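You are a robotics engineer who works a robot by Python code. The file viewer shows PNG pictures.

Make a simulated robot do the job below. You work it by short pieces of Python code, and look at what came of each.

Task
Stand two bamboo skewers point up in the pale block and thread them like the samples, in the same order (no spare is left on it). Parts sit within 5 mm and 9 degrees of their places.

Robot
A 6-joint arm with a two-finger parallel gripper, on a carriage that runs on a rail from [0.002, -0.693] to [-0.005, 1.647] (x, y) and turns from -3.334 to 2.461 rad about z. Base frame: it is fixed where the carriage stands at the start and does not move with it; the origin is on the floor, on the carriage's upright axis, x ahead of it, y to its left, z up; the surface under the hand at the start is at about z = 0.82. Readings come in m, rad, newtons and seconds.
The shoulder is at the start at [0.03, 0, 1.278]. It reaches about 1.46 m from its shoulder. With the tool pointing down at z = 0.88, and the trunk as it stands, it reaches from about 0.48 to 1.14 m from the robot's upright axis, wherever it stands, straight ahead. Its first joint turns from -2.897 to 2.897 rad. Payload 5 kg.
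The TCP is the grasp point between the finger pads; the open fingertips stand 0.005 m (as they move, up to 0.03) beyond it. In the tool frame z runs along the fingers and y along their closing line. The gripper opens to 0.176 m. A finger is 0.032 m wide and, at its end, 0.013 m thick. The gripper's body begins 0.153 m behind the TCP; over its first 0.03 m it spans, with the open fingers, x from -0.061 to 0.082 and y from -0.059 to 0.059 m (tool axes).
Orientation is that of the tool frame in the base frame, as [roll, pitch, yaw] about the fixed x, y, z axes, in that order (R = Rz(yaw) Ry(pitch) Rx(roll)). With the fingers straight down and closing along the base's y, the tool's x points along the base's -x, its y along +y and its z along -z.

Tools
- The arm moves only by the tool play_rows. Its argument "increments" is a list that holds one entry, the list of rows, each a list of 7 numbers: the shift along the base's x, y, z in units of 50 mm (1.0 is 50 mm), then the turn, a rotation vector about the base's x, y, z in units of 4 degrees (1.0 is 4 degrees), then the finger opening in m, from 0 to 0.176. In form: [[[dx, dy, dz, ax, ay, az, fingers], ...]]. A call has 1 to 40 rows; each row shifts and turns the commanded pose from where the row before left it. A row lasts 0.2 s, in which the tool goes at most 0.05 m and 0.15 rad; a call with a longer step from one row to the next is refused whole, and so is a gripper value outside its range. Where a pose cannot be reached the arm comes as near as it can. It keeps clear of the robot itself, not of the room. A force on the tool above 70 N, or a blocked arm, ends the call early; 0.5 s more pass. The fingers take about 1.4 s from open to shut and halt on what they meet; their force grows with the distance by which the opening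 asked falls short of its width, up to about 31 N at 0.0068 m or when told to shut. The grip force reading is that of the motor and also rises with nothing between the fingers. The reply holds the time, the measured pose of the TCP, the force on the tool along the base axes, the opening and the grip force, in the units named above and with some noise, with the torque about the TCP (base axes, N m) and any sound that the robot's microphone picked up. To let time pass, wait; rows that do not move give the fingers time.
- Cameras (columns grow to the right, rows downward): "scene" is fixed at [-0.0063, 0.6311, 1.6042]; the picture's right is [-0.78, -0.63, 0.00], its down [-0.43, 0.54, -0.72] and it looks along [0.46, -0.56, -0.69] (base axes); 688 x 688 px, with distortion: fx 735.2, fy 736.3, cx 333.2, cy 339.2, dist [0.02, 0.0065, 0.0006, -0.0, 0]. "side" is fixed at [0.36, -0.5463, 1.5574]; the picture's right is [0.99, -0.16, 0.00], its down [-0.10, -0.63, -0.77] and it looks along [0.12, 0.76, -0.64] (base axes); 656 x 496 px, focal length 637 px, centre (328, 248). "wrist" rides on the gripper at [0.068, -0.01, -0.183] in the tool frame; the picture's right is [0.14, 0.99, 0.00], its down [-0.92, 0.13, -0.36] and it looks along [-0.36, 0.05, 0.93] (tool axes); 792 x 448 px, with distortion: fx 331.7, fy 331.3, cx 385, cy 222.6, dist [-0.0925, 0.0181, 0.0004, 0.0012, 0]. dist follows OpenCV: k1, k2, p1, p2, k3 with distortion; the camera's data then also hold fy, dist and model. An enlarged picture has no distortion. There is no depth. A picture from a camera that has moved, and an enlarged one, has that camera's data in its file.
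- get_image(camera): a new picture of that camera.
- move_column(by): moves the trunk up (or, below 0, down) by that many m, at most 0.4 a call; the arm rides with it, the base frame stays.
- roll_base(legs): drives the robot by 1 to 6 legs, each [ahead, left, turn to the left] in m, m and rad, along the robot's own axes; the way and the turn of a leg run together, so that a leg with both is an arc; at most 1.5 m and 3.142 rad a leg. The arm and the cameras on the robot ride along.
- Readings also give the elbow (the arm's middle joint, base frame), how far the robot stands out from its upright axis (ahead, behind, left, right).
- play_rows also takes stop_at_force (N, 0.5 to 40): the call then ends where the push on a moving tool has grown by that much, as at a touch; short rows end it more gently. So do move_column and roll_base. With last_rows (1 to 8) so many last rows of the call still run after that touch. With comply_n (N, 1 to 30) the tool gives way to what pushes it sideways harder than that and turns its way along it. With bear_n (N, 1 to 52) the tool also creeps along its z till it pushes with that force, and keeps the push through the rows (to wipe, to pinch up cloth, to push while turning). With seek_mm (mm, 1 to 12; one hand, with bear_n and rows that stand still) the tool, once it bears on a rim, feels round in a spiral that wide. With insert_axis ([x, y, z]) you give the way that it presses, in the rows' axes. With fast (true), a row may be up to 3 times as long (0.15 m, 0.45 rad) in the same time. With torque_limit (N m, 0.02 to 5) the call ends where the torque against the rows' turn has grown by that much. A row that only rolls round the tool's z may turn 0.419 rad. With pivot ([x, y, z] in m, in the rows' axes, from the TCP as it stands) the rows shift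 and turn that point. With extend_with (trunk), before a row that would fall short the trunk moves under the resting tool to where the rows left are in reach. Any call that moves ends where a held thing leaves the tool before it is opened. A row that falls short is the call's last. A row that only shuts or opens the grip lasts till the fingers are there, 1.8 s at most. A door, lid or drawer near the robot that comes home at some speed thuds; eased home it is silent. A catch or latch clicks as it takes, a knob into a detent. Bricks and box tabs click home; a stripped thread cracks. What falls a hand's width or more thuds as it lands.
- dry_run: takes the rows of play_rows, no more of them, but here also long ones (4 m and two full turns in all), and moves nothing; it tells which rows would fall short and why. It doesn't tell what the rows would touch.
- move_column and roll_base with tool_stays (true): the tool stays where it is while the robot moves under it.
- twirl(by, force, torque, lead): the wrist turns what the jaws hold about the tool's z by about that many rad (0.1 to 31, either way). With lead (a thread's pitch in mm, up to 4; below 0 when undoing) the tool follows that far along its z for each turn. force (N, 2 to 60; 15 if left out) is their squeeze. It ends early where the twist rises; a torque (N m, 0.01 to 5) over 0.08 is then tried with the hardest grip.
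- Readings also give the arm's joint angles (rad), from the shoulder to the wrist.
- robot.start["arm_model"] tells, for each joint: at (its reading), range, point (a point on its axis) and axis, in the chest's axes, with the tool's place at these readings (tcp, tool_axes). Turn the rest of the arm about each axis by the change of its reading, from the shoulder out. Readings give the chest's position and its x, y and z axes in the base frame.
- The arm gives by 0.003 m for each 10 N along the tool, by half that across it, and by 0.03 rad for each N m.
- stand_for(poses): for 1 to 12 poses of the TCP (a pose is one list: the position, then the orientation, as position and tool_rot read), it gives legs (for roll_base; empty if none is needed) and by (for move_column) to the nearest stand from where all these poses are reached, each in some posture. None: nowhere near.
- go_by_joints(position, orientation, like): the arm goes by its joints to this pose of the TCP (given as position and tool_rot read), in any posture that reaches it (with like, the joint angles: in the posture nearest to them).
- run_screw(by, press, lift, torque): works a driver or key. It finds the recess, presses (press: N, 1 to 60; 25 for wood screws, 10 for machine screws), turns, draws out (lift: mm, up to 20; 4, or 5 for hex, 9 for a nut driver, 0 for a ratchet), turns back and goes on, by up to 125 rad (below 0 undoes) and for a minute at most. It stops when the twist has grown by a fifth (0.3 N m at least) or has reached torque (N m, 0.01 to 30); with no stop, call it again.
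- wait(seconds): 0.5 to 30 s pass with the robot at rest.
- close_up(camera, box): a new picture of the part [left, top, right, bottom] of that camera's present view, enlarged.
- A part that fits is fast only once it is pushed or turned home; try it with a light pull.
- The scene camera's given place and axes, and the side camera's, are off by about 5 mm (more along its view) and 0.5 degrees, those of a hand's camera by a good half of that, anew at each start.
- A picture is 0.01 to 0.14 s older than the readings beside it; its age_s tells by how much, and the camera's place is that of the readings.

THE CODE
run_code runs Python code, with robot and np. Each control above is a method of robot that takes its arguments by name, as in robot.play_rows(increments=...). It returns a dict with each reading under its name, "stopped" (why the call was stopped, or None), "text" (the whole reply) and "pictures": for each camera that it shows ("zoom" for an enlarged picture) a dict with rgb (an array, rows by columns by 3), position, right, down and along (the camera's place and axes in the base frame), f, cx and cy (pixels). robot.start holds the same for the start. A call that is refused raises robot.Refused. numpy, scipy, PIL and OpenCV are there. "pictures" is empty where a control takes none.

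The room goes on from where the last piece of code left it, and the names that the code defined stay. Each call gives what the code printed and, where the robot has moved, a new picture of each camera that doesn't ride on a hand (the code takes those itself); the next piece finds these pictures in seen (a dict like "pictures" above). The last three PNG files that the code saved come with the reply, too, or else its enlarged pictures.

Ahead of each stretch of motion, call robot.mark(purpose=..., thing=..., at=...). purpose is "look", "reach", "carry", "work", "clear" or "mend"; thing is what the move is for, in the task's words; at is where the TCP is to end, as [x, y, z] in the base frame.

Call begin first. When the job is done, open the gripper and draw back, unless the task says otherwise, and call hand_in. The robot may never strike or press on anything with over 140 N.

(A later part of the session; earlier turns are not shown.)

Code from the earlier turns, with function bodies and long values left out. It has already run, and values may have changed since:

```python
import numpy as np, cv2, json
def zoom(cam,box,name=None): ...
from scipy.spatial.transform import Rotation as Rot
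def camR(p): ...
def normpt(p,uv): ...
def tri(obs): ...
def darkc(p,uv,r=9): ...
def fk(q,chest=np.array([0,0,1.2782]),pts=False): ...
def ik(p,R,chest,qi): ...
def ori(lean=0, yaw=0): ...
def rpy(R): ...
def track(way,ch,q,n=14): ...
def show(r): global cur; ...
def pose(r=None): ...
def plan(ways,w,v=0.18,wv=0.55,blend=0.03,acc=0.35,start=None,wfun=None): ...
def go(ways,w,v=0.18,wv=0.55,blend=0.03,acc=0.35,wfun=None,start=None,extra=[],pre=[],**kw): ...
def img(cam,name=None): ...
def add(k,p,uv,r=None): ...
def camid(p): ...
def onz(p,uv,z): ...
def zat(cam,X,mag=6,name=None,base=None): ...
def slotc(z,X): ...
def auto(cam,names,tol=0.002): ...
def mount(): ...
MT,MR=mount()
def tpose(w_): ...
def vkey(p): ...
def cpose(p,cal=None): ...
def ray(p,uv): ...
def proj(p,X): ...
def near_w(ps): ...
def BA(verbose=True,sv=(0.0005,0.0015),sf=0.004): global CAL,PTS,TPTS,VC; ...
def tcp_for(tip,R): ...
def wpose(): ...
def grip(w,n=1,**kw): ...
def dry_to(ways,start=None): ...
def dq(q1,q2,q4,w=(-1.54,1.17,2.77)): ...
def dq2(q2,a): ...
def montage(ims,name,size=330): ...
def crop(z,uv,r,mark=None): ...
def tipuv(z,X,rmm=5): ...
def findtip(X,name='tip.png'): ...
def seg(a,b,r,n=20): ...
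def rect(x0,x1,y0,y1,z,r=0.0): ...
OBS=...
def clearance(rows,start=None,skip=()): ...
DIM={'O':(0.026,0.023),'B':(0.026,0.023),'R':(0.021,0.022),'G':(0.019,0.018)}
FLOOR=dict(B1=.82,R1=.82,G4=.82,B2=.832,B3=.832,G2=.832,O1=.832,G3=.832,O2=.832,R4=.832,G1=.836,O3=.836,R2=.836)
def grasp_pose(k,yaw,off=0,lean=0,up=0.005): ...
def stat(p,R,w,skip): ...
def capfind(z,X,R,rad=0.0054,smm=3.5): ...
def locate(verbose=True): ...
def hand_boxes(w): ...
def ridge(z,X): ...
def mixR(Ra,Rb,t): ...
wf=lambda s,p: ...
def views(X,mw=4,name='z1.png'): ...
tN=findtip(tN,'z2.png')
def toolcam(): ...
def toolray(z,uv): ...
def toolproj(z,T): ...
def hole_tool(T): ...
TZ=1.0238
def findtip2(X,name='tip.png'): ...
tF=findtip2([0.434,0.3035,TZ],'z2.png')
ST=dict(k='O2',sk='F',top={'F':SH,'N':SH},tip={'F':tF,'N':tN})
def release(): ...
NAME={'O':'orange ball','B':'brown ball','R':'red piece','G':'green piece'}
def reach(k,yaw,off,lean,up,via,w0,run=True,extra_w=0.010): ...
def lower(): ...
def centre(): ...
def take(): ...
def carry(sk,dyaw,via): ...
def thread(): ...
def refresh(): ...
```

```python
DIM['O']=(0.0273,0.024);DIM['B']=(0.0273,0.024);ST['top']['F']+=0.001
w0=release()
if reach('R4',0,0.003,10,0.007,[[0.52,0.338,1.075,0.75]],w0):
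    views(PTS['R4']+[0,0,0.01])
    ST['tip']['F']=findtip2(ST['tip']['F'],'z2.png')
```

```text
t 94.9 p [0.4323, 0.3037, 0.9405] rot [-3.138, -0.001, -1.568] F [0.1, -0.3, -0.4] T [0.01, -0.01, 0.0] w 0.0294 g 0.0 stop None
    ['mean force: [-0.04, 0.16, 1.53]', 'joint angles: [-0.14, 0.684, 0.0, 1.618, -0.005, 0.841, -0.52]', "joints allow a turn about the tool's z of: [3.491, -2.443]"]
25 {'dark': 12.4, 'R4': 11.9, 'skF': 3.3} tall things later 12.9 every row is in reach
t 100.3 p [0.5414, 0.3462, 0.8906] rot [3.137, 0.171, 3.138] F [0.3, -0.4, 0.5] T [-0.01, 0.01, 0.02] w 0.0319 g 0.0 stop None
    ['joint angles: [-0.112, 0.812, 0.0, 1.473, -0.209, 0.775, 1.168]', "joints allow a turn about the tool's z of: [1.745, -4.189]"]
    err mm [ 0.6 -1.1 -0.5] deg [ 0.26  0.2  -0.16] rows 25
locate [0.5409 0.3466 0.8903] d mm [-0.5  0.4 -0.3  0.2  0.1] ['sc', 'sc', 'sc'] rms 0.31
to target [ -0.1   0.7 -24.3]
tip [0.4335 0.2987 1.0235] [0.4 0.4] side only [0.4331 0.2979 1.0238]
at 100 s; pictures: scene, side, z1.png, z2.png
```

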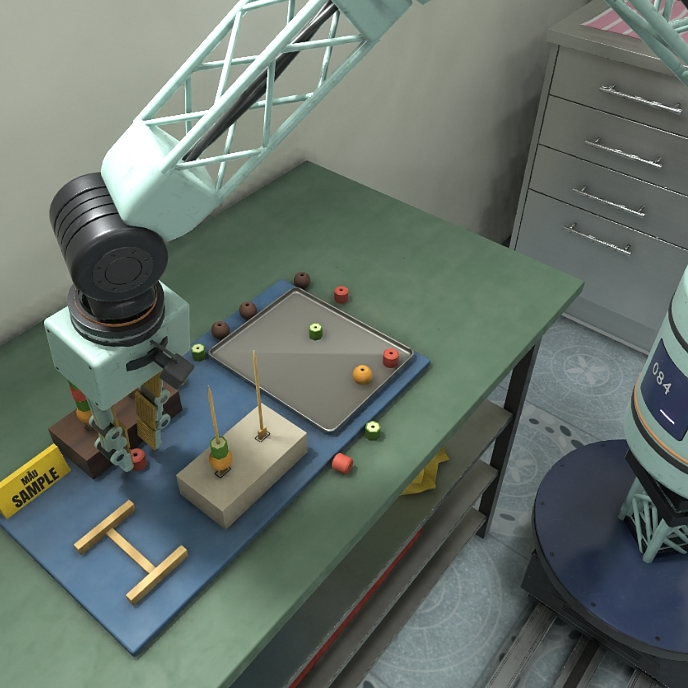

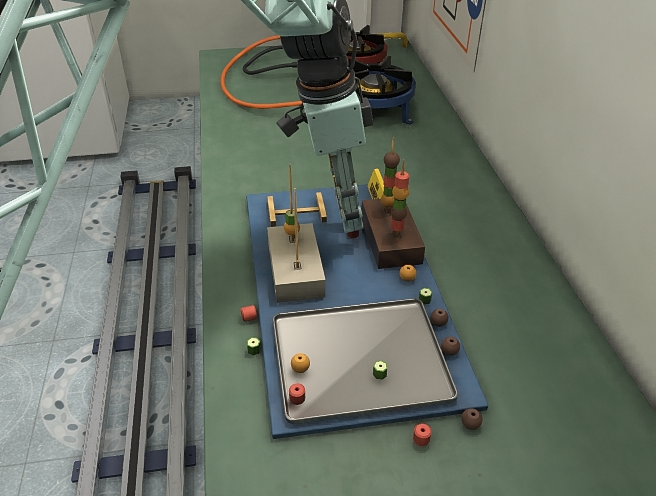

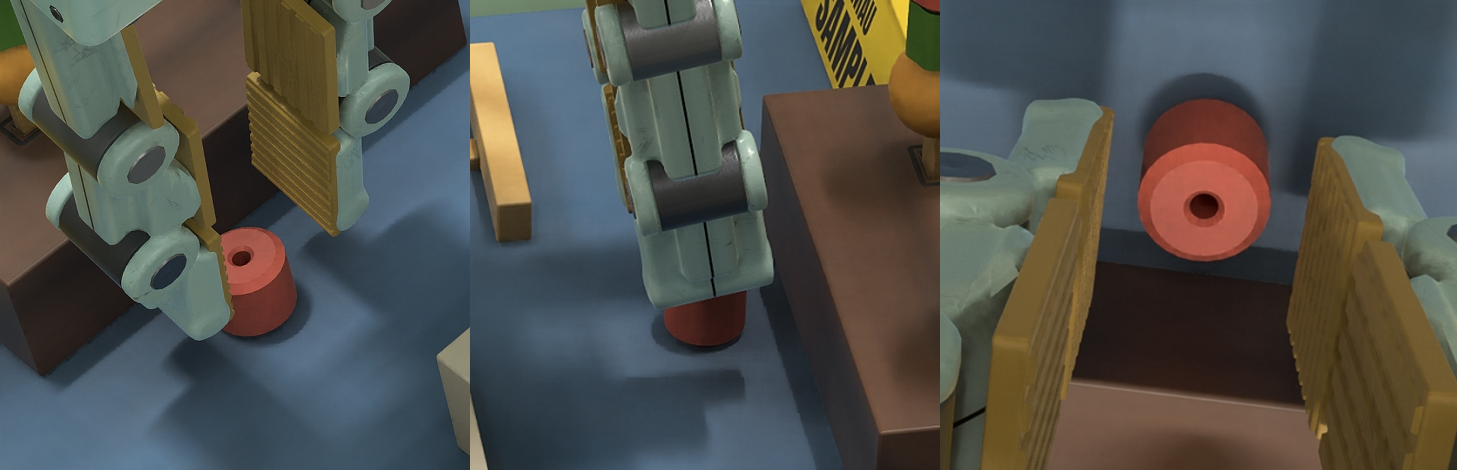

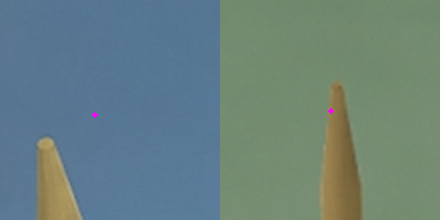

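```python
def tipuv2(z,X):
    uv=proj(z,X);o,R=cpose(z);sc=z['f']/((np.array(X)-o)@R[:,2])/1000;r=int(6*sc)
    u,v=int(round(uv[0])),int(round(uv[1]));im=cv2.GaussianBlur(z['rgb'][v-r:v+r,u-r:u+r].astype(np.float32),(0,0),0.7)
    bg=np.median(im[:r].reshape(-1,3),0);d=np.linalg.norm(im-bg,axis=2)
    ch=(im[...,0]-im[...,2])/(im[...,0]+im[...,2]+1);core=(ch>0.22)&(im[...,0]>im[...,1])
    m=(d>0.5*np.median(d[core])).astype(np.uint8)
    n,lab=cv2.connectedComponents(m);best=max(range(1,n),key=lambda i:(core&(lab==i))[:,r//2:-r//2].sum())
    ys,xs=np.nonzero(lab==best);y0=ys.min();sel=ys<y0+0.8*sc
    return np.array([u-r+xs[sel].mean(),v-r+y0+0.38*sc])
def findtip3(X,name='tip.png'):
    obs=[];ims=[]
    for c in ('scene','side'):
        z=zat(c,X,8);uv=tipuv2(z,X);obs.append((z,uv));ims.append(crop(z,proj(z,X),55,[uv]))
    montage(ims,name,220);P,e=tri(obs);a=[onz(z,uv,TZ) for z,uv in obs];print('tip',P,np.round(e,2),'single',a)
    assert max(e)<0.35 and abs(P[2]-TZ)<0.0007,'tip unsure'
    return np.r_[P[:2],TZ]
ST['tip']['F']=findtip3(tF,'z2.png');ST['tip']['N']=findtip3(tN,'z3.png')
```

```text
tip [0.4343 0.3026 1.0237] [0.13 0.13] single [array([0.4343, 0.3027, 1.0238]), array([0.4341, 0.3023, 1.0238])]
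tip [0.4343 0.2326 1.0239] [0.09 0.09] single [array([0.4345, 0.2325, 1.0238]), array([0.4343, 0.2328, 1.0238])]
at 100 s; pictures: z2.png, z3.png
```

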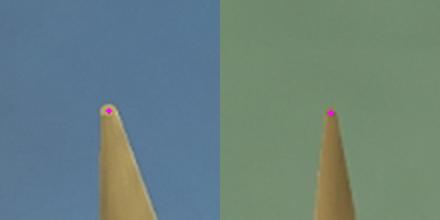

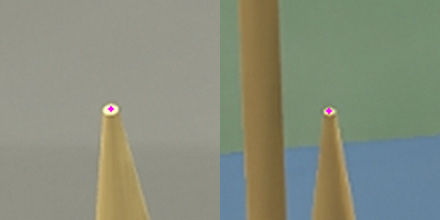

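```python
DIM['R']=(0.022,0.022)
def okc(lim=0.0013): return abs(ST['hw'][1])<lim and np.linalg.norm(ST['hw']-ST['HT'])<0.0013
lower()
if okc() and take(): print(carry('F',90,[[0.52,0.338,0.02,0.5]]))
```

```text
t 101.8 p [0.5406, 0.3469, 0.8653] rot [3.137, 0.171, 3.138] F [0.8, 0.0, -0.7] T [-0.01, -0.02, -0.02] w 0.0319 g 0.1 stop None
    ['joint angles: [-0.112, 0.836, 0.0, 1.48, -0.216, 0.744, 1.178]', "joints allow a turn about the tool's z of: [1.745, -4.189]"]
    err mm [-0.2 -0.4 -0.8] deg [ 0.26  0.2  -0.16] rows 6
locate [0.5406 0.3479 0.8651] d mm [-0.   1.  -0.2  0.2 -0. ] ['sc', 'sc', 'sc', 'sc'] rms 0.44
hole in tool [-5.872  -0.6684 13.4177] [-5.3888 -0.4994 13.4177] fingertip over floor 0.0055
t 103.0 p [0.5405, 0.3469, 0.8656] rot [3.137, 0.171, 3.14] F [-0.7, 0.1, -0.3] T [-0.04, 0.02, 0.01] w 0.0218 g 17.9 stop None
    ['mean force: [-0.28, -0.29, 0.14]', 'joint angles: [-0.112, 0.836, 0.0, 1.48, -0.216, 0.744, 1.178]', "joints allow a turn about the tool's z of: [1.745, -4.189]"]
after closing [-5.309   0.119  13.4177]
20 {'dark': 12.9, 'skF': 12.7} every row is in reach
t 107.4 p [0.4353, 0.2941, 1.0654] rot [3.14, 0.171, -1.573] F [0.3, -0.1, -0.4] T [0.02, 0.01, 0.0] w 0.0218 g 18.0 stop None
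    ['joint angles: [-0.091, 0.513, 0.0, 1.66, 0.127, 0.829, -0.649]', "joints allow a turn about the tool's z of: [3.665, -2.269]"]
    err mm [ 1.  -0.8  1.4] deg [-0.   -0.17  0.05] rows 20
locate [0.4354 0.2949 1.0645] d mm [ 0.1  0.8 -0.9 -0.3 -0.4] ['sc', 'sc', 'sc', 'sc', 'si', 'si', 'si', 'si'] rms 0.49
bottom - tip [1.1566 0.037  7.5215] hole [-4.1583 -0.9494 13.4177]
side check mm [-0.02  0.88]
False
at 107 s; pictures: scene, side, z1.png
```

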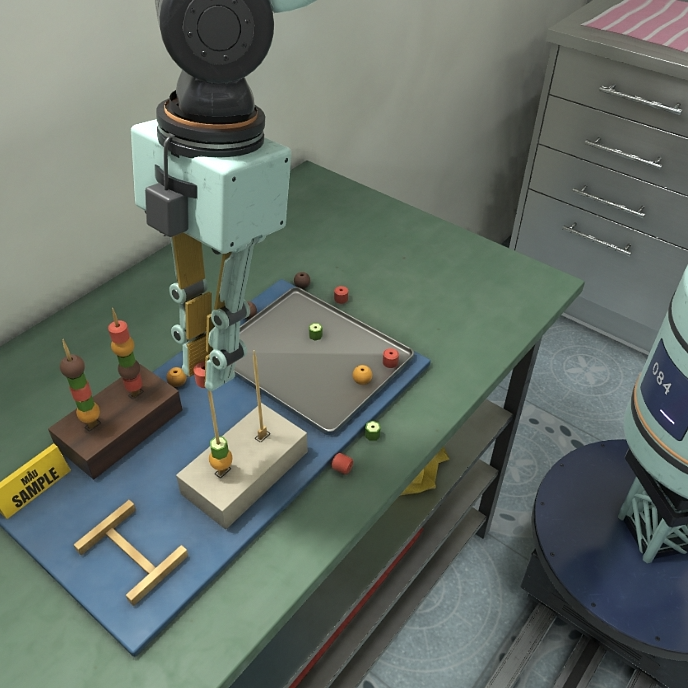

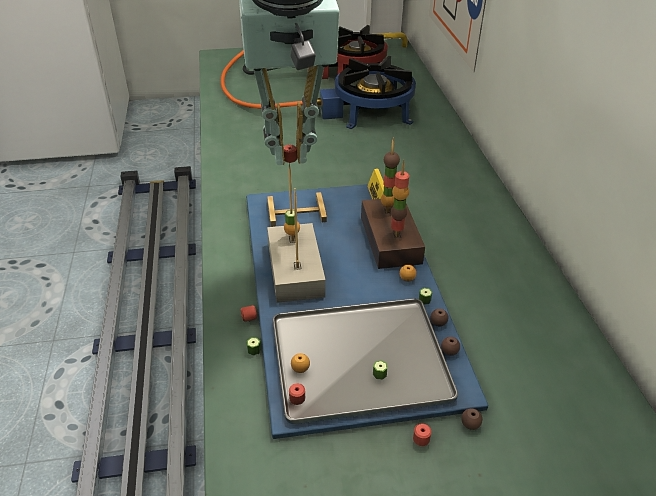

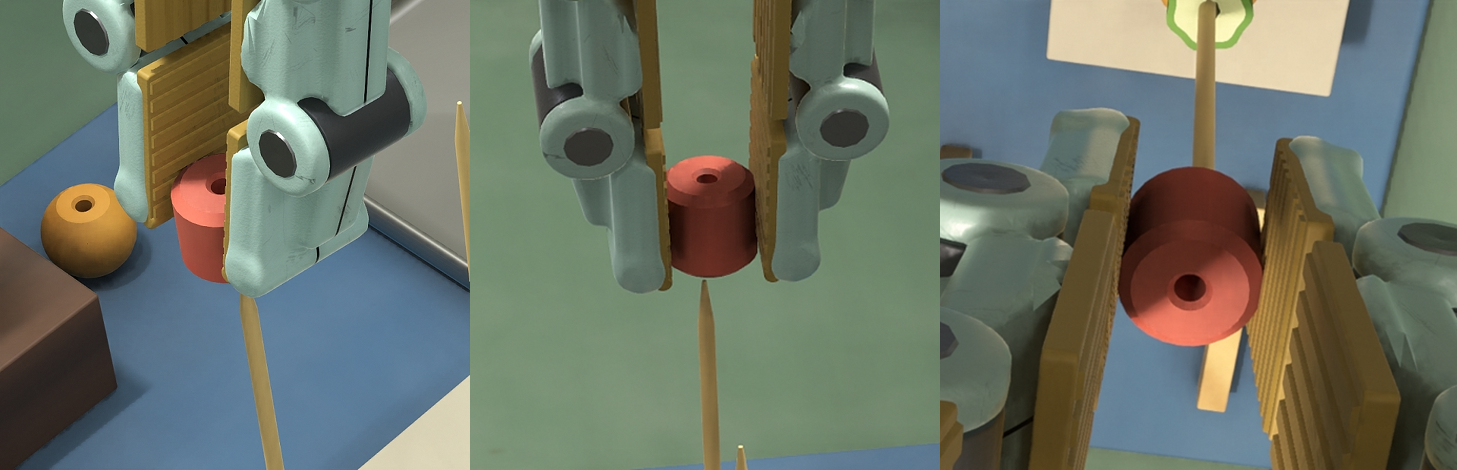

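```python
def overlay(name='z1.png'):
    pl,Rl=ST['loc'];k=ST['k'];B=pl+Rl@ST['BOT'];ax=Rl@(ST['HT']-ST['BOT']);ax/=np.linalg.norm(ax);top=B+ax*DIM[k[0]][1];ims=[]
    rads={'R':(0.0034,0.009),'G':(0.0026,0.0095),'O':(0.0036,0.0068),'B':(0.0036,0.0068)}[k[0]]
    for c in ('scene','side','wrist'):
        z=zat(c,B+ax*0.008,8 if c!='wrist' else 5.5);im=cv2.resize(z['rgb'],None,fx=2,fy=2,interpolation=cv2.INTER_CUBIC)
        im=(255*(im/255.)**0.7).astype(np.uint8)
        pr=(lambda X:toolproj(z,Rl.T@(X-pl))) if c=='wrist' else (lambda X:proj(z,X))
        for r_ in rads:
            for a in np.linspace(0,2*np.pi,int(r_*2500)+4)[:-1]:
                cv2.circle(im,tuple(np.round(pr(top+r_*np.array([np.cos(a),np.sin(a),0]))*2+0.5).astype(int)),1,(0,255,255),-1)
        ims.append(crop({'rgb':im},pr(B+ax*0.008)*2,235))
    montage(ims,name,470)
overlay()
```

```text
at 107 s; pictures: z1.png
```

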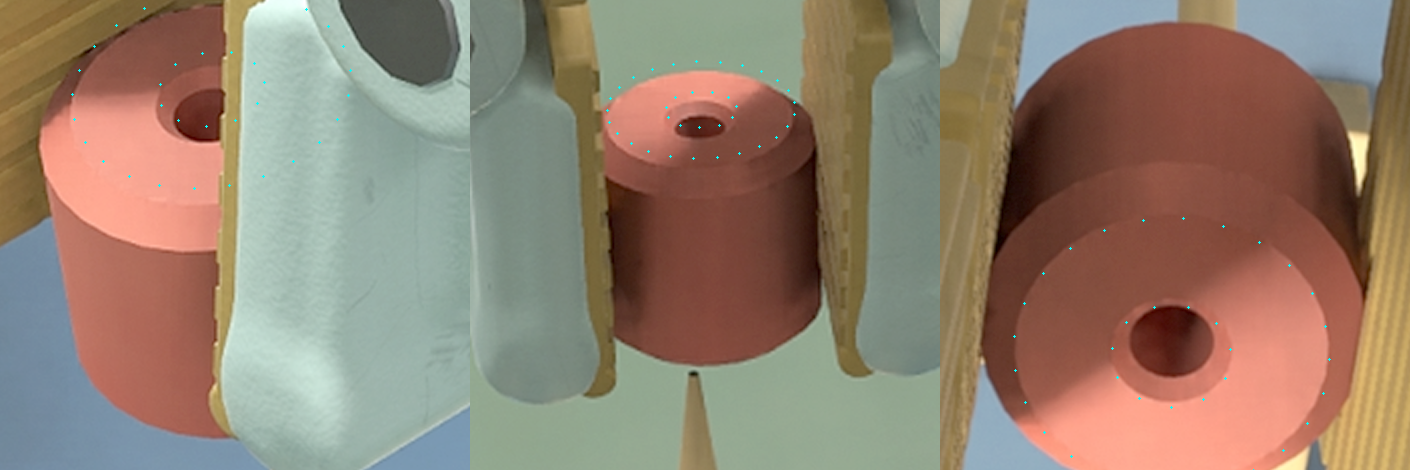

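```python
def hole_tool(T,rad=0.00255):
    z=zoom('wrist',[318,175,450,250]);uv=toolproj(z,T);Rl=pose()[1]
    an=np.linspace(0,2*np.pi,41)[:-1];dirs=[Rl.T@np.array([np.cos(a),np.sin(a),0]) for a in an]
    ring=lambda r_:np.array([toolproj(z,T+d*r_)-uv for d in dirs],np.float32)
    ri,ro=ring(rad-0.00035),ring(rad+0.00035);sc=z['f']/(T[2]-MT[2])/1000
    g=np.log(cv2.GaussianBlur(z['rgb'].astype(np.float32).mean(2),(0,0),0.2*sc)+5)
    o=np.arange(-3.5*sc,3.5*sc,0.5,dtype=np.float32);U,V=np.meshgrid(o+np.float32(uv[0]),o+np.float32(uv[1]));s=0
    for a,b in zip(ri,ro):
        d=cv2.remap(g,U+b[0],V+b[1],cv2.INTER_LINEAR)-cv2.remap(g,U+a[0],V+a[1],cv2.INTER_LINEAR);s=s+np.sign(d)*np.sqrt(np.abs(d))
    j,i=np.unravel_index(s.argmax(),s.shape);m=np.array([U[j,i],V[j,i]],float)
    o,d=toolray(z,m);return o+d*(T[2]-o[2])/d[2],crop(z,m,int(18*sc),[m])
print(hole_tool(ST['HT'])[0]*1000,ST['HT']*1000)
dz=ST['loc'][1].T@np.array([0,0,-0.001]);ST['HT']=ST['HT']+dz;ST['BOT']=ST['BOT']+dz
print(hole_tool(ST['HT'])[0]*1000,ST['HT']*1000)
print(thread())
```

```text
[-5.3059  0.0393 13.4177] [-5.5507  0.0345 13.4177]
[-5.6673  0.0788 14.4031] [-5.3805  0.0329 14.4031]
t 112.6 p [0.4349, 0.2945, 0.9607] rot [3.14, 0.171, -1.573] F [-0.2, -0.2, -0.3] T [0.06, -0.02, 0.04] w 0.0218 g 17.1 stop None
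    ['joint angles: [-0.091, 0.6, 0.0, 1.749, 0.155, 0.653, -0.686]', "joints allow a turn about the tool's z of: [3.665, -2.269]"]
    err mm [ 0.8 -0.5 -1. ] deg [-0.   -0.17  0.05] rows 25
locate [0.4348 0.2946 0.9616] d mm [-0.1  0.1  0.9 -0.3 -0.4] ['sc', 'sc', 'sc', 'sc', 'si', 'si', 'si', 'si'] rms 0.48
bottom [0.4348 0.3024 0.9274] wanted z 0.9278
True
at 113 s; pictures: scene, side, z2.png
```

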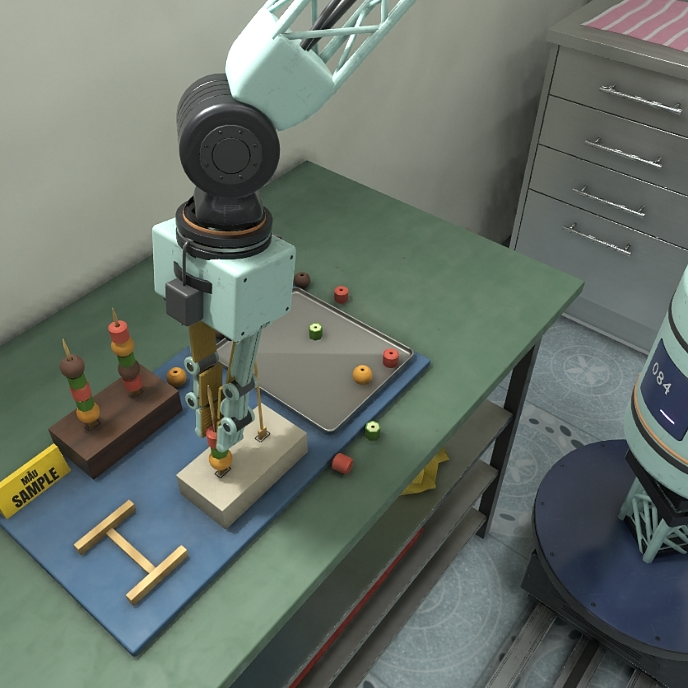

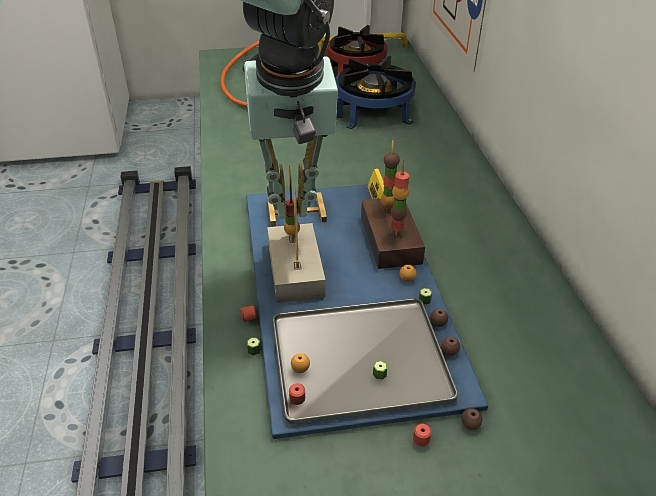

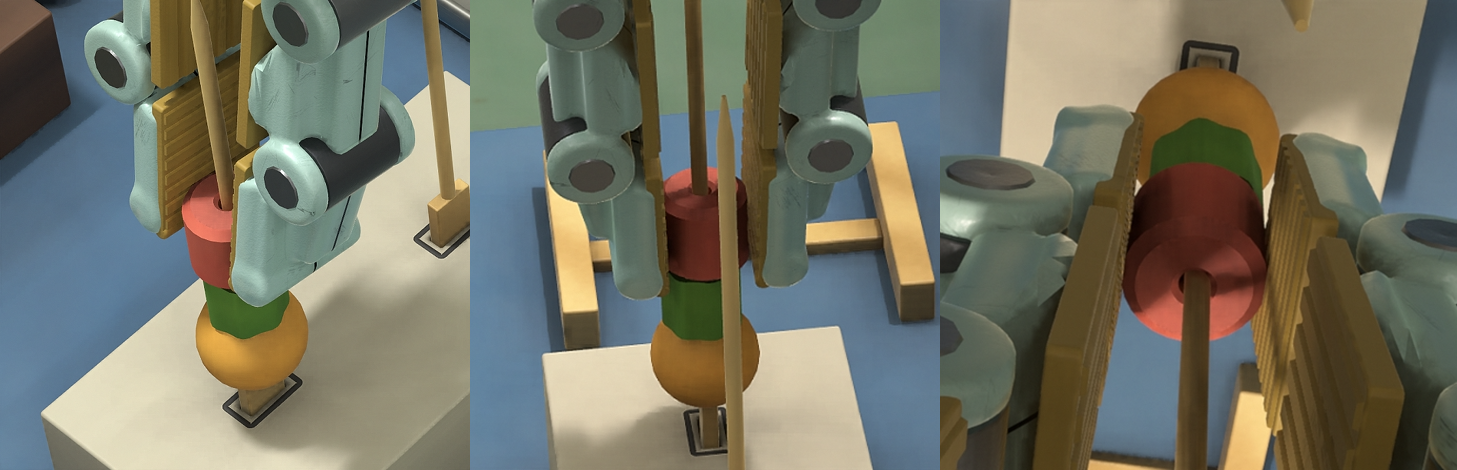

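```python
w0=release()
if reach('G1',85,0,0,0.004,[[0.495,0.205,1.085,0.5]],w0):
    ST['tip']['F']=findtip3(ST['tip']['F'],'z2.png')
    lower()
    if okc() and take():
        print(carry('F',5,[[0.495,0.205,0.025,0.7]]));refresh();overlay('z3.png')
```

```text
t 113.2 p [0.4346, 0.2949, 0.9605] rot [3.138, 0.173, -1.573] F [-0.4, 0.1, 0.6] T [-0.08, 0.01, -0.01] w 0.0321 g 0.1 stop None
    ['mean force: [-0.28, 0.11, -0.17]', 'joint angles: [-0.089, 0.6, 0.0, 1.752, 0.162, 0.651, -0.691]', "joints allow a turn about the tool's z of: [3.665, -2.269]"]
22 {'G1': 10.0, 'skF': 4.3} tall things later 21.0 every row is in reach
t 118.0 p [0.5255, 0.0213, 0.8937] rot [-3.138, 0.004, -1.656] F [0.5, -0.5, -0.6] T [0.01, 0.01, -0.01] w 0.0295 g 0.1 stop None
    ['joint angles: [0.204, 0.559, 0.0, 2.039, 0.003, 0.541, -0.784]', "joints allow a turn about the tool's z of: [3.665, -2.094]"]
    err mm [-1.6 -0.6  1.7] deg [ 0.21 -0.22  0.12] rows 22
locate [0.526  0.0211 0.8923] d mm [ 0.5 -0.2 -1.4 -0.1 -0.2] ['sc', 'sc', 'sc', 'sc', 'si', 'si', 'si', 'si'] rms 0.59
to target [  1.1   0.8 -24.3]
tip [0.4344 0.3027 1.0238] [0.12 0.12] single [array([0.4346, 0.3027, 1.0238]), array([0.4343, 0.3026, 1.0238])]
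t 119.7 p [0.5293, 0.0212, 0.8686] rot [3.136, -0.005, -1.664] F [0.9, -0.6, -0.5] T [-0.04, 0.03, -0.01] w 0.0295 g 0.1 stop None
    ['joint angles: [0.206, 0.595, 0.0, 2.037, 0.005, 0.518, -0.777]', "joints allow a turn about the tool's z of: [3.665, -2.094]"]
    err mm [ 2.2 -0.7  0.6] deg [-0.26  0.34 -0.34] rows 6
locate [0.5287 0.0218 0.8686] d mm [-0.6  0.6 -0.  -0.1 -0.2] ['sc', 'sc', 'sc', 'sc', 'si', 'si', 'si', 'si'] rms 0.29
hole in tool [-0.032   1.5204 14.7897] [ 0.2673  1.3292 14.7897] fingertip over floor 0.0046
at 120 s; pictures: scene, side, z2.png
```

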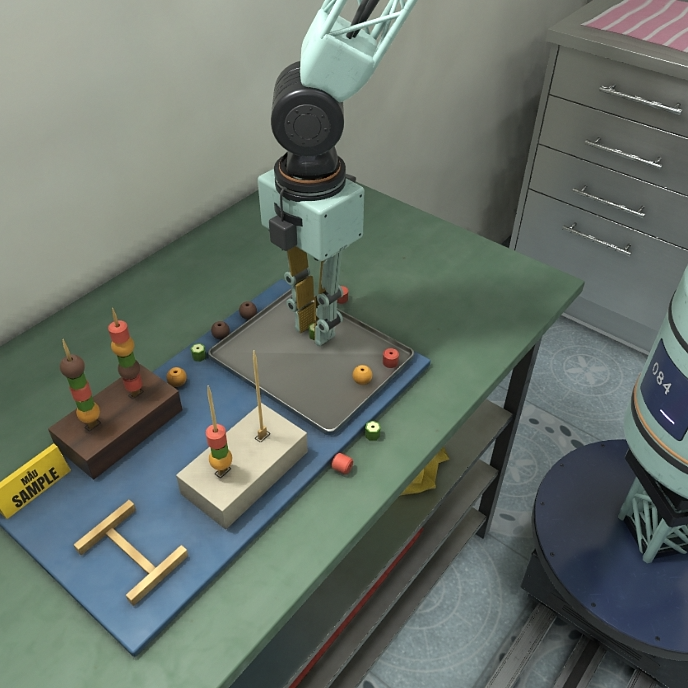

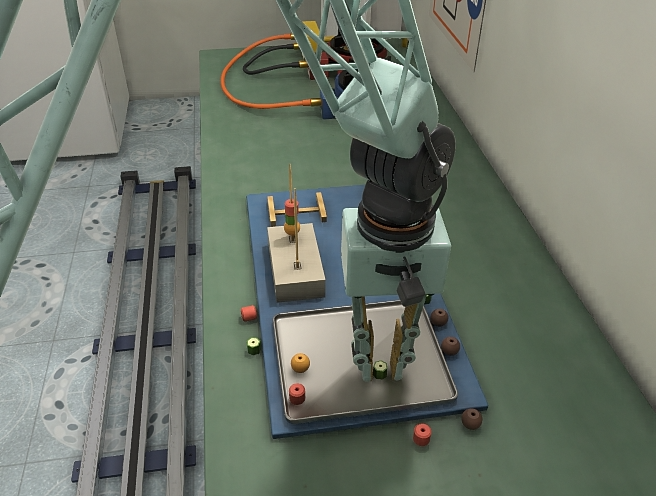

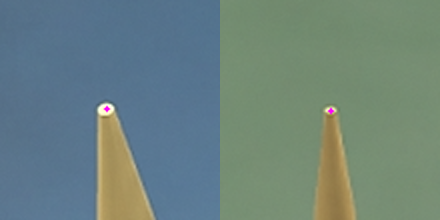

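```python
CMD=(ST['g'],ST['Rg']);GAIN=[0.55]
_go=go
def go(ways,w,start=None,**kw):
    global CMD
    m=start or pose()
    if CMD is not None and np.linalg.norm(m[0]-CMD[0])<0.005:
        m=(CMD[0]+GAIN[0]*(m[0]-CMD[0]),mixR(CMD[1],m[1],0.4))
    r=_go(ways,w,start=m,**kw)
    CMD=None if r['stopped'] else (np.array(ways[-1][0],float),ways[-1][1]);return r
def take():
    k=ST['k'];pl,Rl=ST['loc'];ST['wg']=round(DIM[k[0]][0]-0.0055,4)
    grip(ST['wg']);HT,hw=ST['HT'],ST['hw']
    hw2,im=hole_tool(HT);print('after closing',hw2*1000)
    ST['HT']=np.r_[((HT+hw)/2+hw2-hw)[:2],HT[2]];ST['hw2']=hw2
    ST['BOT']=ST['HT']+Rl.T@np.array([0,0,FLOOR[k]-PTS[k][2]]);OBS.pop(k,None)
    return abs(cur['gripper_width']-DIM[k[0]][0])<0.003 and abs(hw2[1])<0.0007 and abs(hw2[0]-hw[0])<0.001
if take():
    print(carry('F',5,[[0.495,0.205,0.025,0.7]]));refresh();overlay('z3.png')
```

```text
t 120.8 p [0.5291, 0.0211, 0.8686] rot [3.139, -0.003, -1.665] F [-0.6, 0.8, -0.1] T [0.02, -0.01, 0.03] w 0.0187 g 17.8 stop None
    ['mean force: [0.21, 0.15, 0.43]', 'joint angles: [0.206, 0.593, 0.0, 2.04, 0.003, 0.511, -0.777]', "joints allow a turn about the tool's z of: [3.665, -2.094]"]
after closing [ 0.5178 -0.0912 14.7897]
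20 {'skF': 10.6} every row is in reach
t 125.1 p [0.4338, 0.3047, 1.0646] rot [3.131, -0.004, -1.579] F [0.1, -0.2, -0.1] T [-0.01, 0.02, -0.02] w 0.0187 g 18.2 stop None
    ['joint angles: [-0.133, 0.59, 0.0, 1.503, 0.009, 1.058, -0.524]', "joints allow a turn about the tool's z of: [3.491, -2.443]"]
    err mm [-0.7  1.6  1.2] deg [ 0.06  0.29 -0.13] rows 20
locate [0.4335 0.3042 1.0645] d mm [-0.3 -0.5 -0.1 -0.3 -0.4] ['sc', 'sc', 'sc', 'sc', 'si', 'si', 'si', 'si'] rms 0.33
bottom - tip [-1.1369  1.075   8.1756] hole [ 0.5636 -0.1177 14.7897]
side check mm [-0.1   0.82]
True
at 125 s; pictures: scene, side, z1.png, z3.png
```

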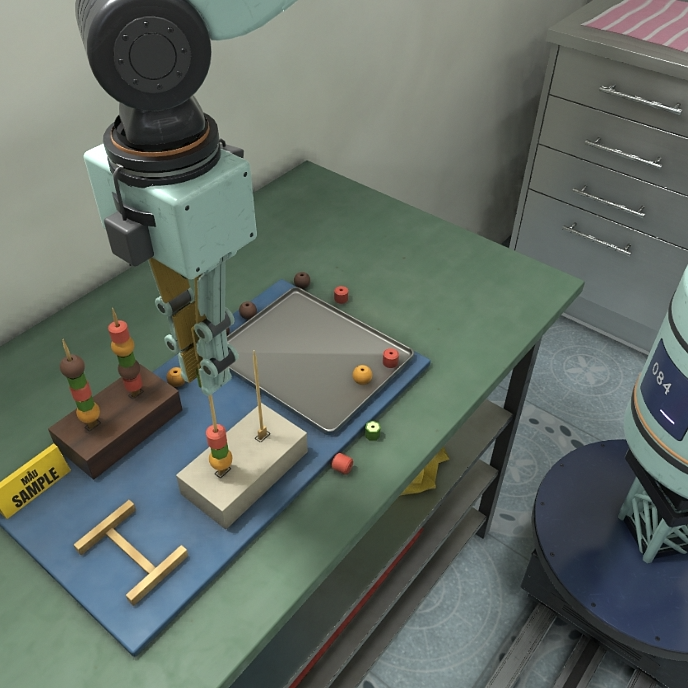

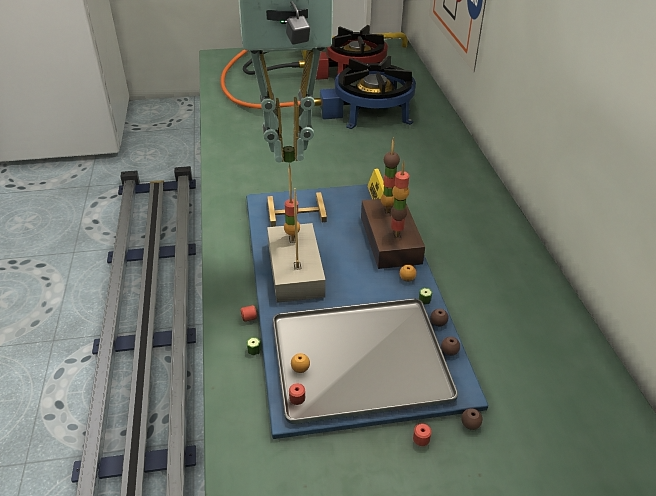

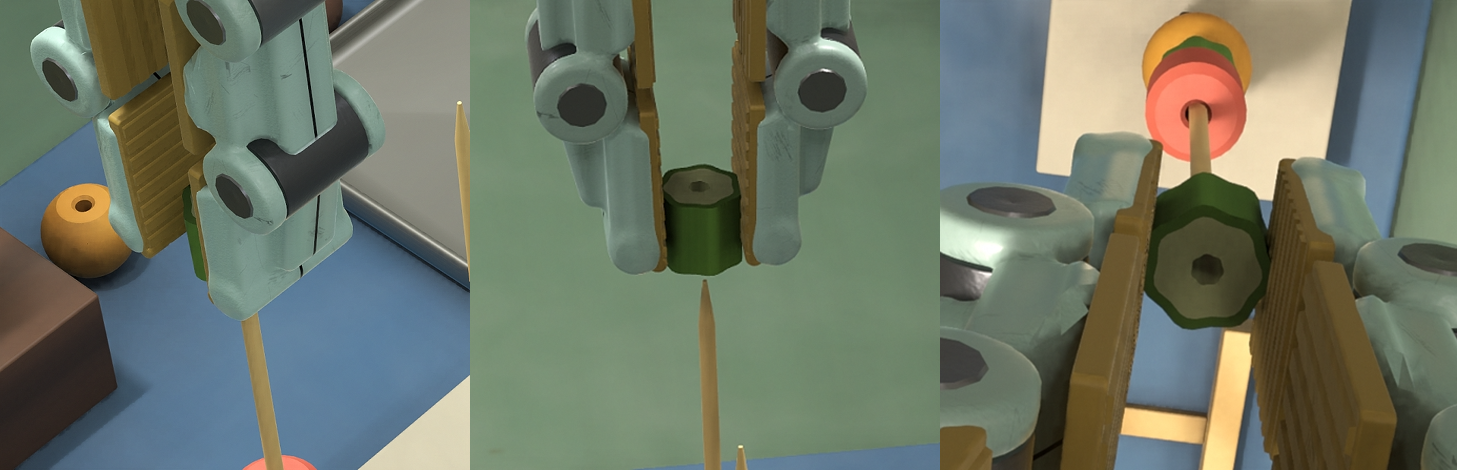

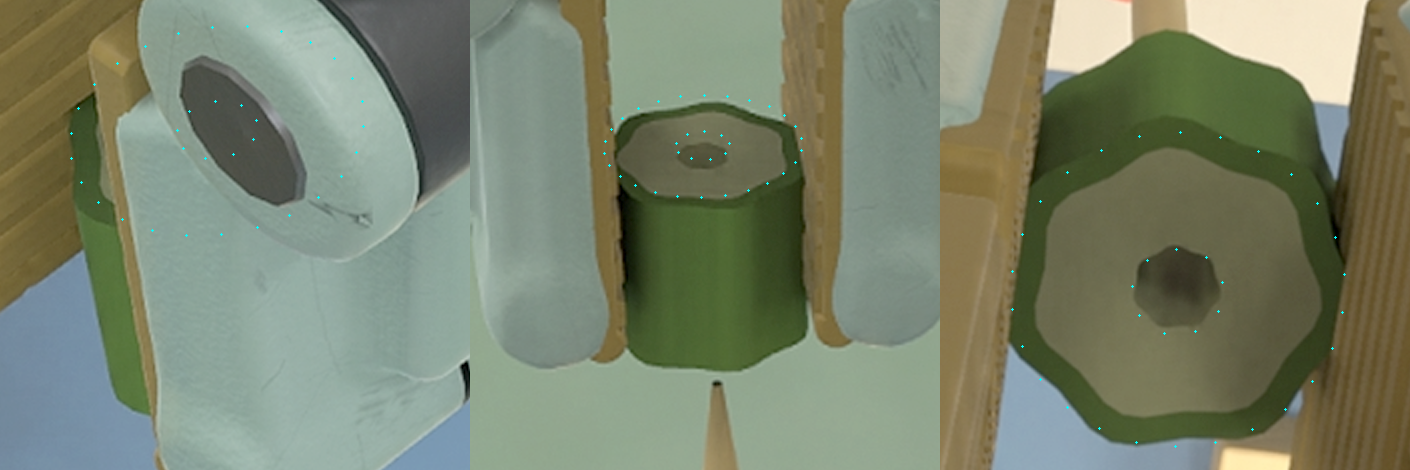

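```python
def sag():
    dz=np.array([0,0,0.0009]);ST['HT']=ST['HT']+dz;ST['BOT']=ST['BOT']+dz+[0.0001,0,0]
def thread2():
    GAIN[0]=0.7
    try: return thread()
    finally: GAIN[0]=0.55
sag();print(thread2())
for k,yaws in (('B3',(0,)),('B2',(0,)),('B1',(90,)),('G2',(30,40,50,56)),('G4',(0,))):
    for yaw in yaws:
        print(k,yaw,[(o,up,min(stat(*grasp_pose(k,yaw,o,0,up),DIM[k[0]][0]+0.009,[k]).items(),key=lambda a:a[1])) for o in ((-.005,-.008) if k not in('B1','G4') else (.007,.009)) for up in (0.006,)])
```

```text
t 129.6 p [0.4362, 0.3035, 0.9831] rot [3.136, 0.0, -1.581] F [0.2, 0.3, -0.6] T [0.05, 0.02, 0.0] w 0.0187 g 18.4 stop None
    ['joint angles: [-0.133, 0.648, 0.0, 1.585, 0.005, 0.913, -0.524]', "joints allow a turn about the tool's z of: [3.491, -2.443]"]
    err mm [1.9 0.2 0.1] deg [ 0.29 -0.   -0.24] rows 21
locate [0.4344 0.3034 0.9828] d mm [-1.8 -0.1 -0.3 -0.3 -0.4] ['sc', 'sc', 'sc', 'sc', 'si', 'si', 'si', 'si'] rms 0.56
bottom [0.4343 0.303  0.9494] wanted z 0.9498
True
B3 0 [(-0.005, 0.006, ('tray', 3.3)), (-0.008, 0.006, ('G2', 5.5))]
B2 0 [(-0.005, 0.006, ('tray', 3.2)), (-0.008, 0.006, ('mat', 5.5))]
B1 90 [(0.007, 0.006, ('mat', 4.6)), (0.009, 0.006, ('mat', 6.6))]
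G2 30 [(-0.005, 0.006, ('tray', 4.3)), (-0.008, 0.006, ('mat', 5.5))]
G2 40 [(-0.005, 0.006, ('mat', 5.5)), (-0.008, 0.006, ('mat', 5.5))]
G2 50 [(-0.005, 0.006, ('tray', 4.0)), (-0.008, 0.006, ('mat', 5.5))]
G2 56 [(-0.005, 0.006, ('tray', 2.1)), (-0.008, 0.006, ('tray', 4.8))]
G4 0 [(0.007, 0.006, ('mat', 2.4)), (0.009, 0.006, ('mat', 4.4))]
at 130 s; pictures: scene, side, z2.png
```

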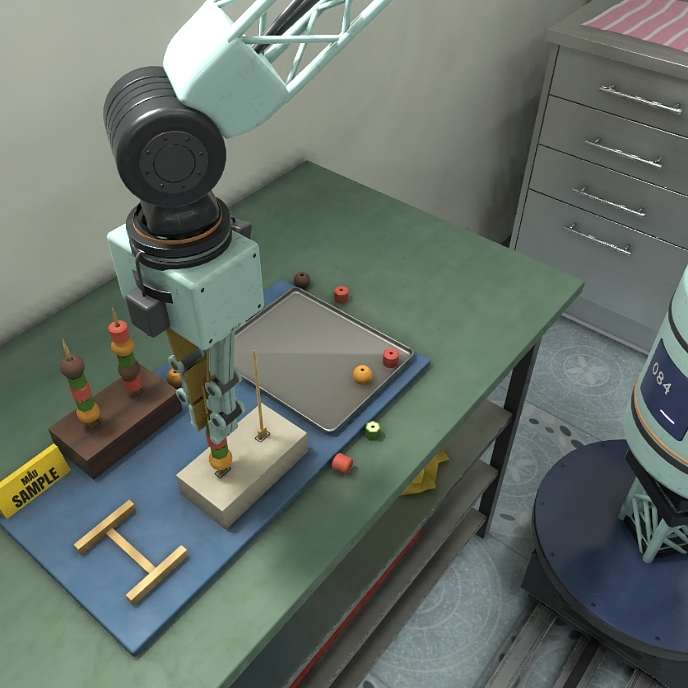

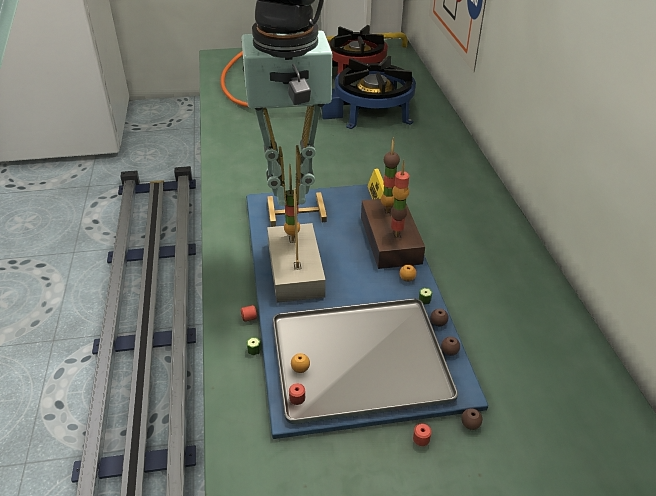

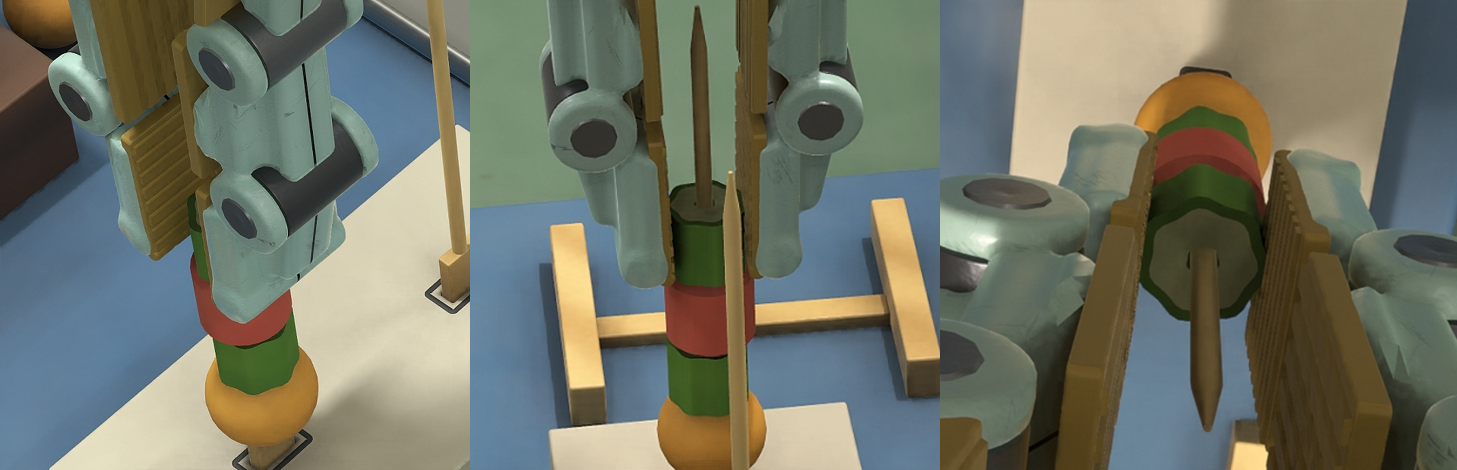

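```python
w0=release()
if reach('B2',0,-0.007,0,0.006,[[0.555,0.16,1.08,0.55]],w0):
    ST['tip']['F']=findtip3(ST['tip']['F'],'z2.png')
    pl,Rl=ST['loc'];T_=Rl.T@(PTS['B2']-pl);print(T_*1000,hole_tool(T_)[0]*1000)
    views(PTS['B2']+[0,0,0.005])
```

```text
t 130.3 p [0.4361, 0.3035, 0.9832] rot [3.136, 0.0, -1.581] F [-0.3, -0.3, -0.2] T [0.01, 0.02, 0.0] w 0.0286 g 0.0 stop None
    ['mean force: [0.2, 0.02, -0.02]', 'joint angles: [-0.133, 0.648, 0.0, 1.585, 0.005, 0.911, -0.524]', "joints allow a turn about the tool's z of: [3.491, -2.443]"]
23 {'B2': 15.3, 'B3': 21.7, 'tray': 23.4, 'skF': 2.8} tall things later 29.7 every row is in reach
t 135.2 p [0.647, 0.0522, 0.8923] rot [3.138, -0.005, -3.141] F [0.0, 0.0, -0.2] T [0.0, 0.03, -0.01] w 0.037 g 0.1 stop None
    ['joint angles: [0.276, 0.675, 0.0, 1.765, 0.007, 0.702, 0.625]', "joints allow a turn about the tool's z of: [2.269, -3.665]"]
    err mm [-0.7  0.6 -1.7] deg [0.21 0.29 0.03] rows 23
locate [0.647  0.0514 0.8916] d mm [-0.  -0.8 -0.7  0.1  0. ] ['sc', 'sc', 'sc', 'sc', 'si', 'si', 'si', 'si'] rms 0.59
to target [  0.7   0.2 -25.6]
tip [0.4331 0.3028 1.0239] [0.08 0.08] single [array([0.4332, 0.3027, 1.0238]), array([0.433 , 0.3028, 1.0238])]
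[ 6.0773  0.0921 37.4468] [ 6.445  -0.1104 37.4468]
at 135 s; pictures: scene, side, z2.png, z1.png
```

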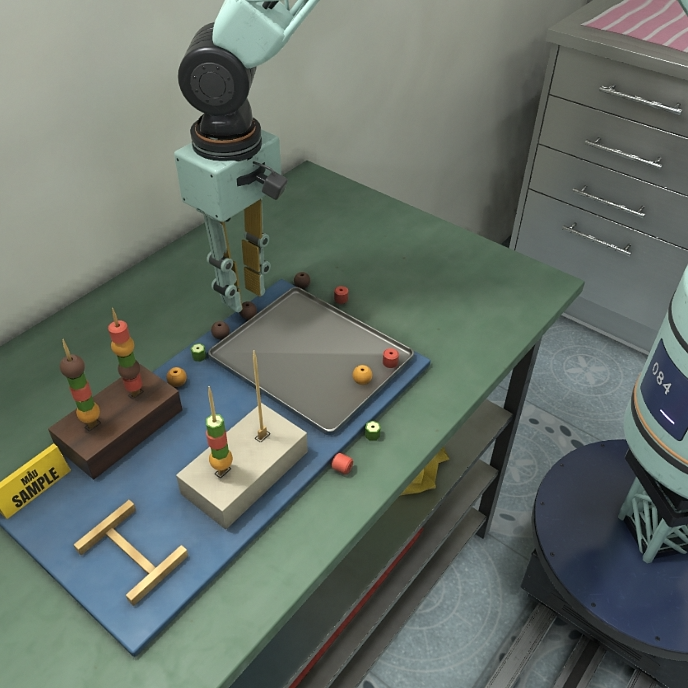

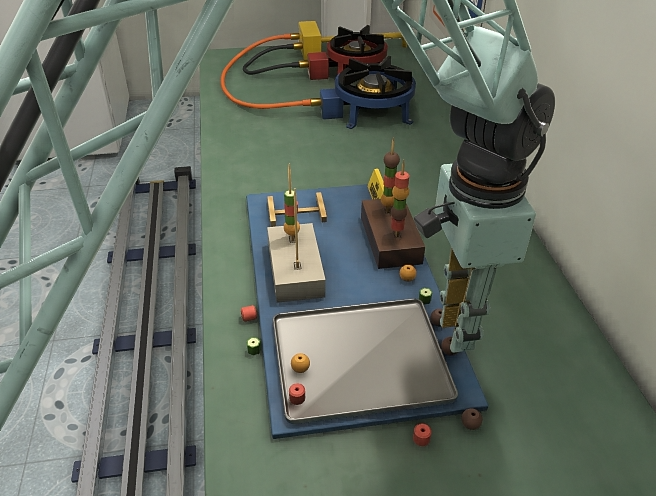

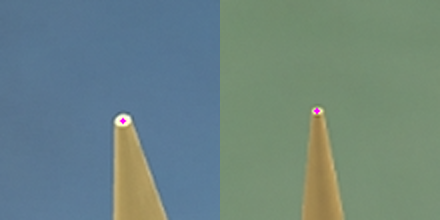

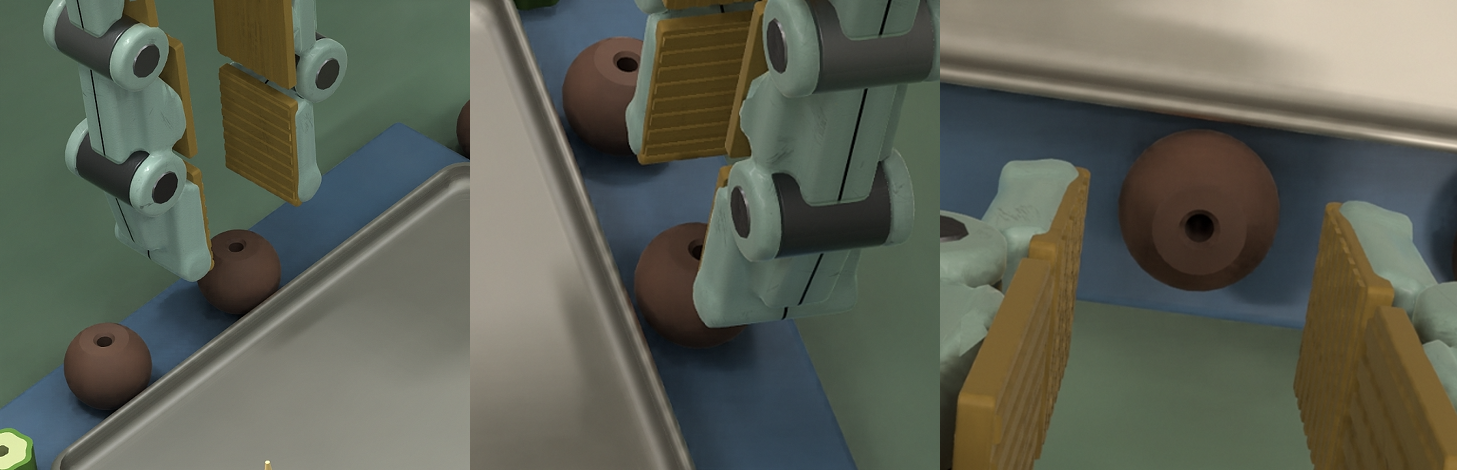

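```python
def nudge():
    global CMD
    d=ST['loc'][1]@np.array([0,ST['hw'][1],0]);d[2]=0
    show(robot.play_rows(increments=[[[*map(float,d/0.05),0,0,0,ST['w']]]]));CMD=(CMD[0]+d,CMD[1]);centre()
lower()
if 0.0008<abs(ST['hw'][1])<0.003: nudge()
if okc(0.0009) and take():
    sag();ST['hw2']=hole_tool(ST['HT'])[0]
    print(carry('F',90,[[0.535,0.19,0.022,0.65]]));refresh();overlay('z3.png')
```

```text
t 137.0 p [0.6469, 0.0516, 0.8664] rot [-3.137, 0.003, -3.138] F [-1.1, 0.8, -0.1] T [0.01, 0.0, 0.01] w 0.037 g 0.1 stop None
    ['joint angles: [0.272, 0.705, 0.0, 1.777, -0.007, 0.661, 0.639]', "joints allow a turn about the tool's z of: [2.269, -3.665]"]
    err mm [-0.8 -0.   0.4] deg [-0.26 -0.17  0.21] rows 7
locate [0.6469 0.0514 0.8652] d mm [ 0.  -0.2 -1.2  0.1  0. ] ['sc', 'sc', 'sc', 'sc', 'si', 'si', 'si', 'si'] rms 0.52
hole in tool [ 6.2419  0.2315 11.0005] [ 6.4936  0.0325 11.0005] fingertip over floor 0.0052
t 137.5 p [0.6456, 0.0501, 0.8682] rot [-3.137, 0.003, -3.138] F [-0.5, 0.1, -0.3] T [0.04, -0.01, -0.02] w 0.0264 g 10.4 stop None
    ['mean force: [0.17, -0.02, 0.32]', 'joint angles: [0.272, 0.703, 0.0, 1.775, -0.007, 0.663, 0.639]', "joints allow a turn about the tool's z of: [2.269, -3.665]"]
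after closing [ 6.7316 -0.2091 11.0005]
21 {'B3': 17.3, 'tray': 4.4, 'mat': 5.6, 'skF': 13.9} every row is in reach
t 142.0 p [0.4315, 0.309, 1.065] rot [-3.14, 0.0, -1.568] F [0.2, -0.5, 0.3] T [0.0, 0.02, 0.0] w 0.0264 g 14.6 stop None
    ['joint angles: [-0.143, 0.59, 0.0, 1.499, -0.002, 1.052, -0.52]', "joints allow a turn about the tool's z of: [3.491, -2.443]"]
    err mm [-1.4 -0.4  0.1] deg [-0.17  0.17 -0.05] rows 21
locate [0.431  0.3099 1.0653] d mm [-0.5  0.9  0.3 -0.5 -0.5] ['sc', 'sc', 'sc', 'sc', 'si', 'si', 'si', 'si'] rms 0.47
bottom - tip [-1.9483  0.3785  7.425 ] hole [ 6.3072 -0.2122 11.9005]
side check mm [-0.28  0.73]
True
at 142 s; pictures: scene, side, z1.png, z3.png
```

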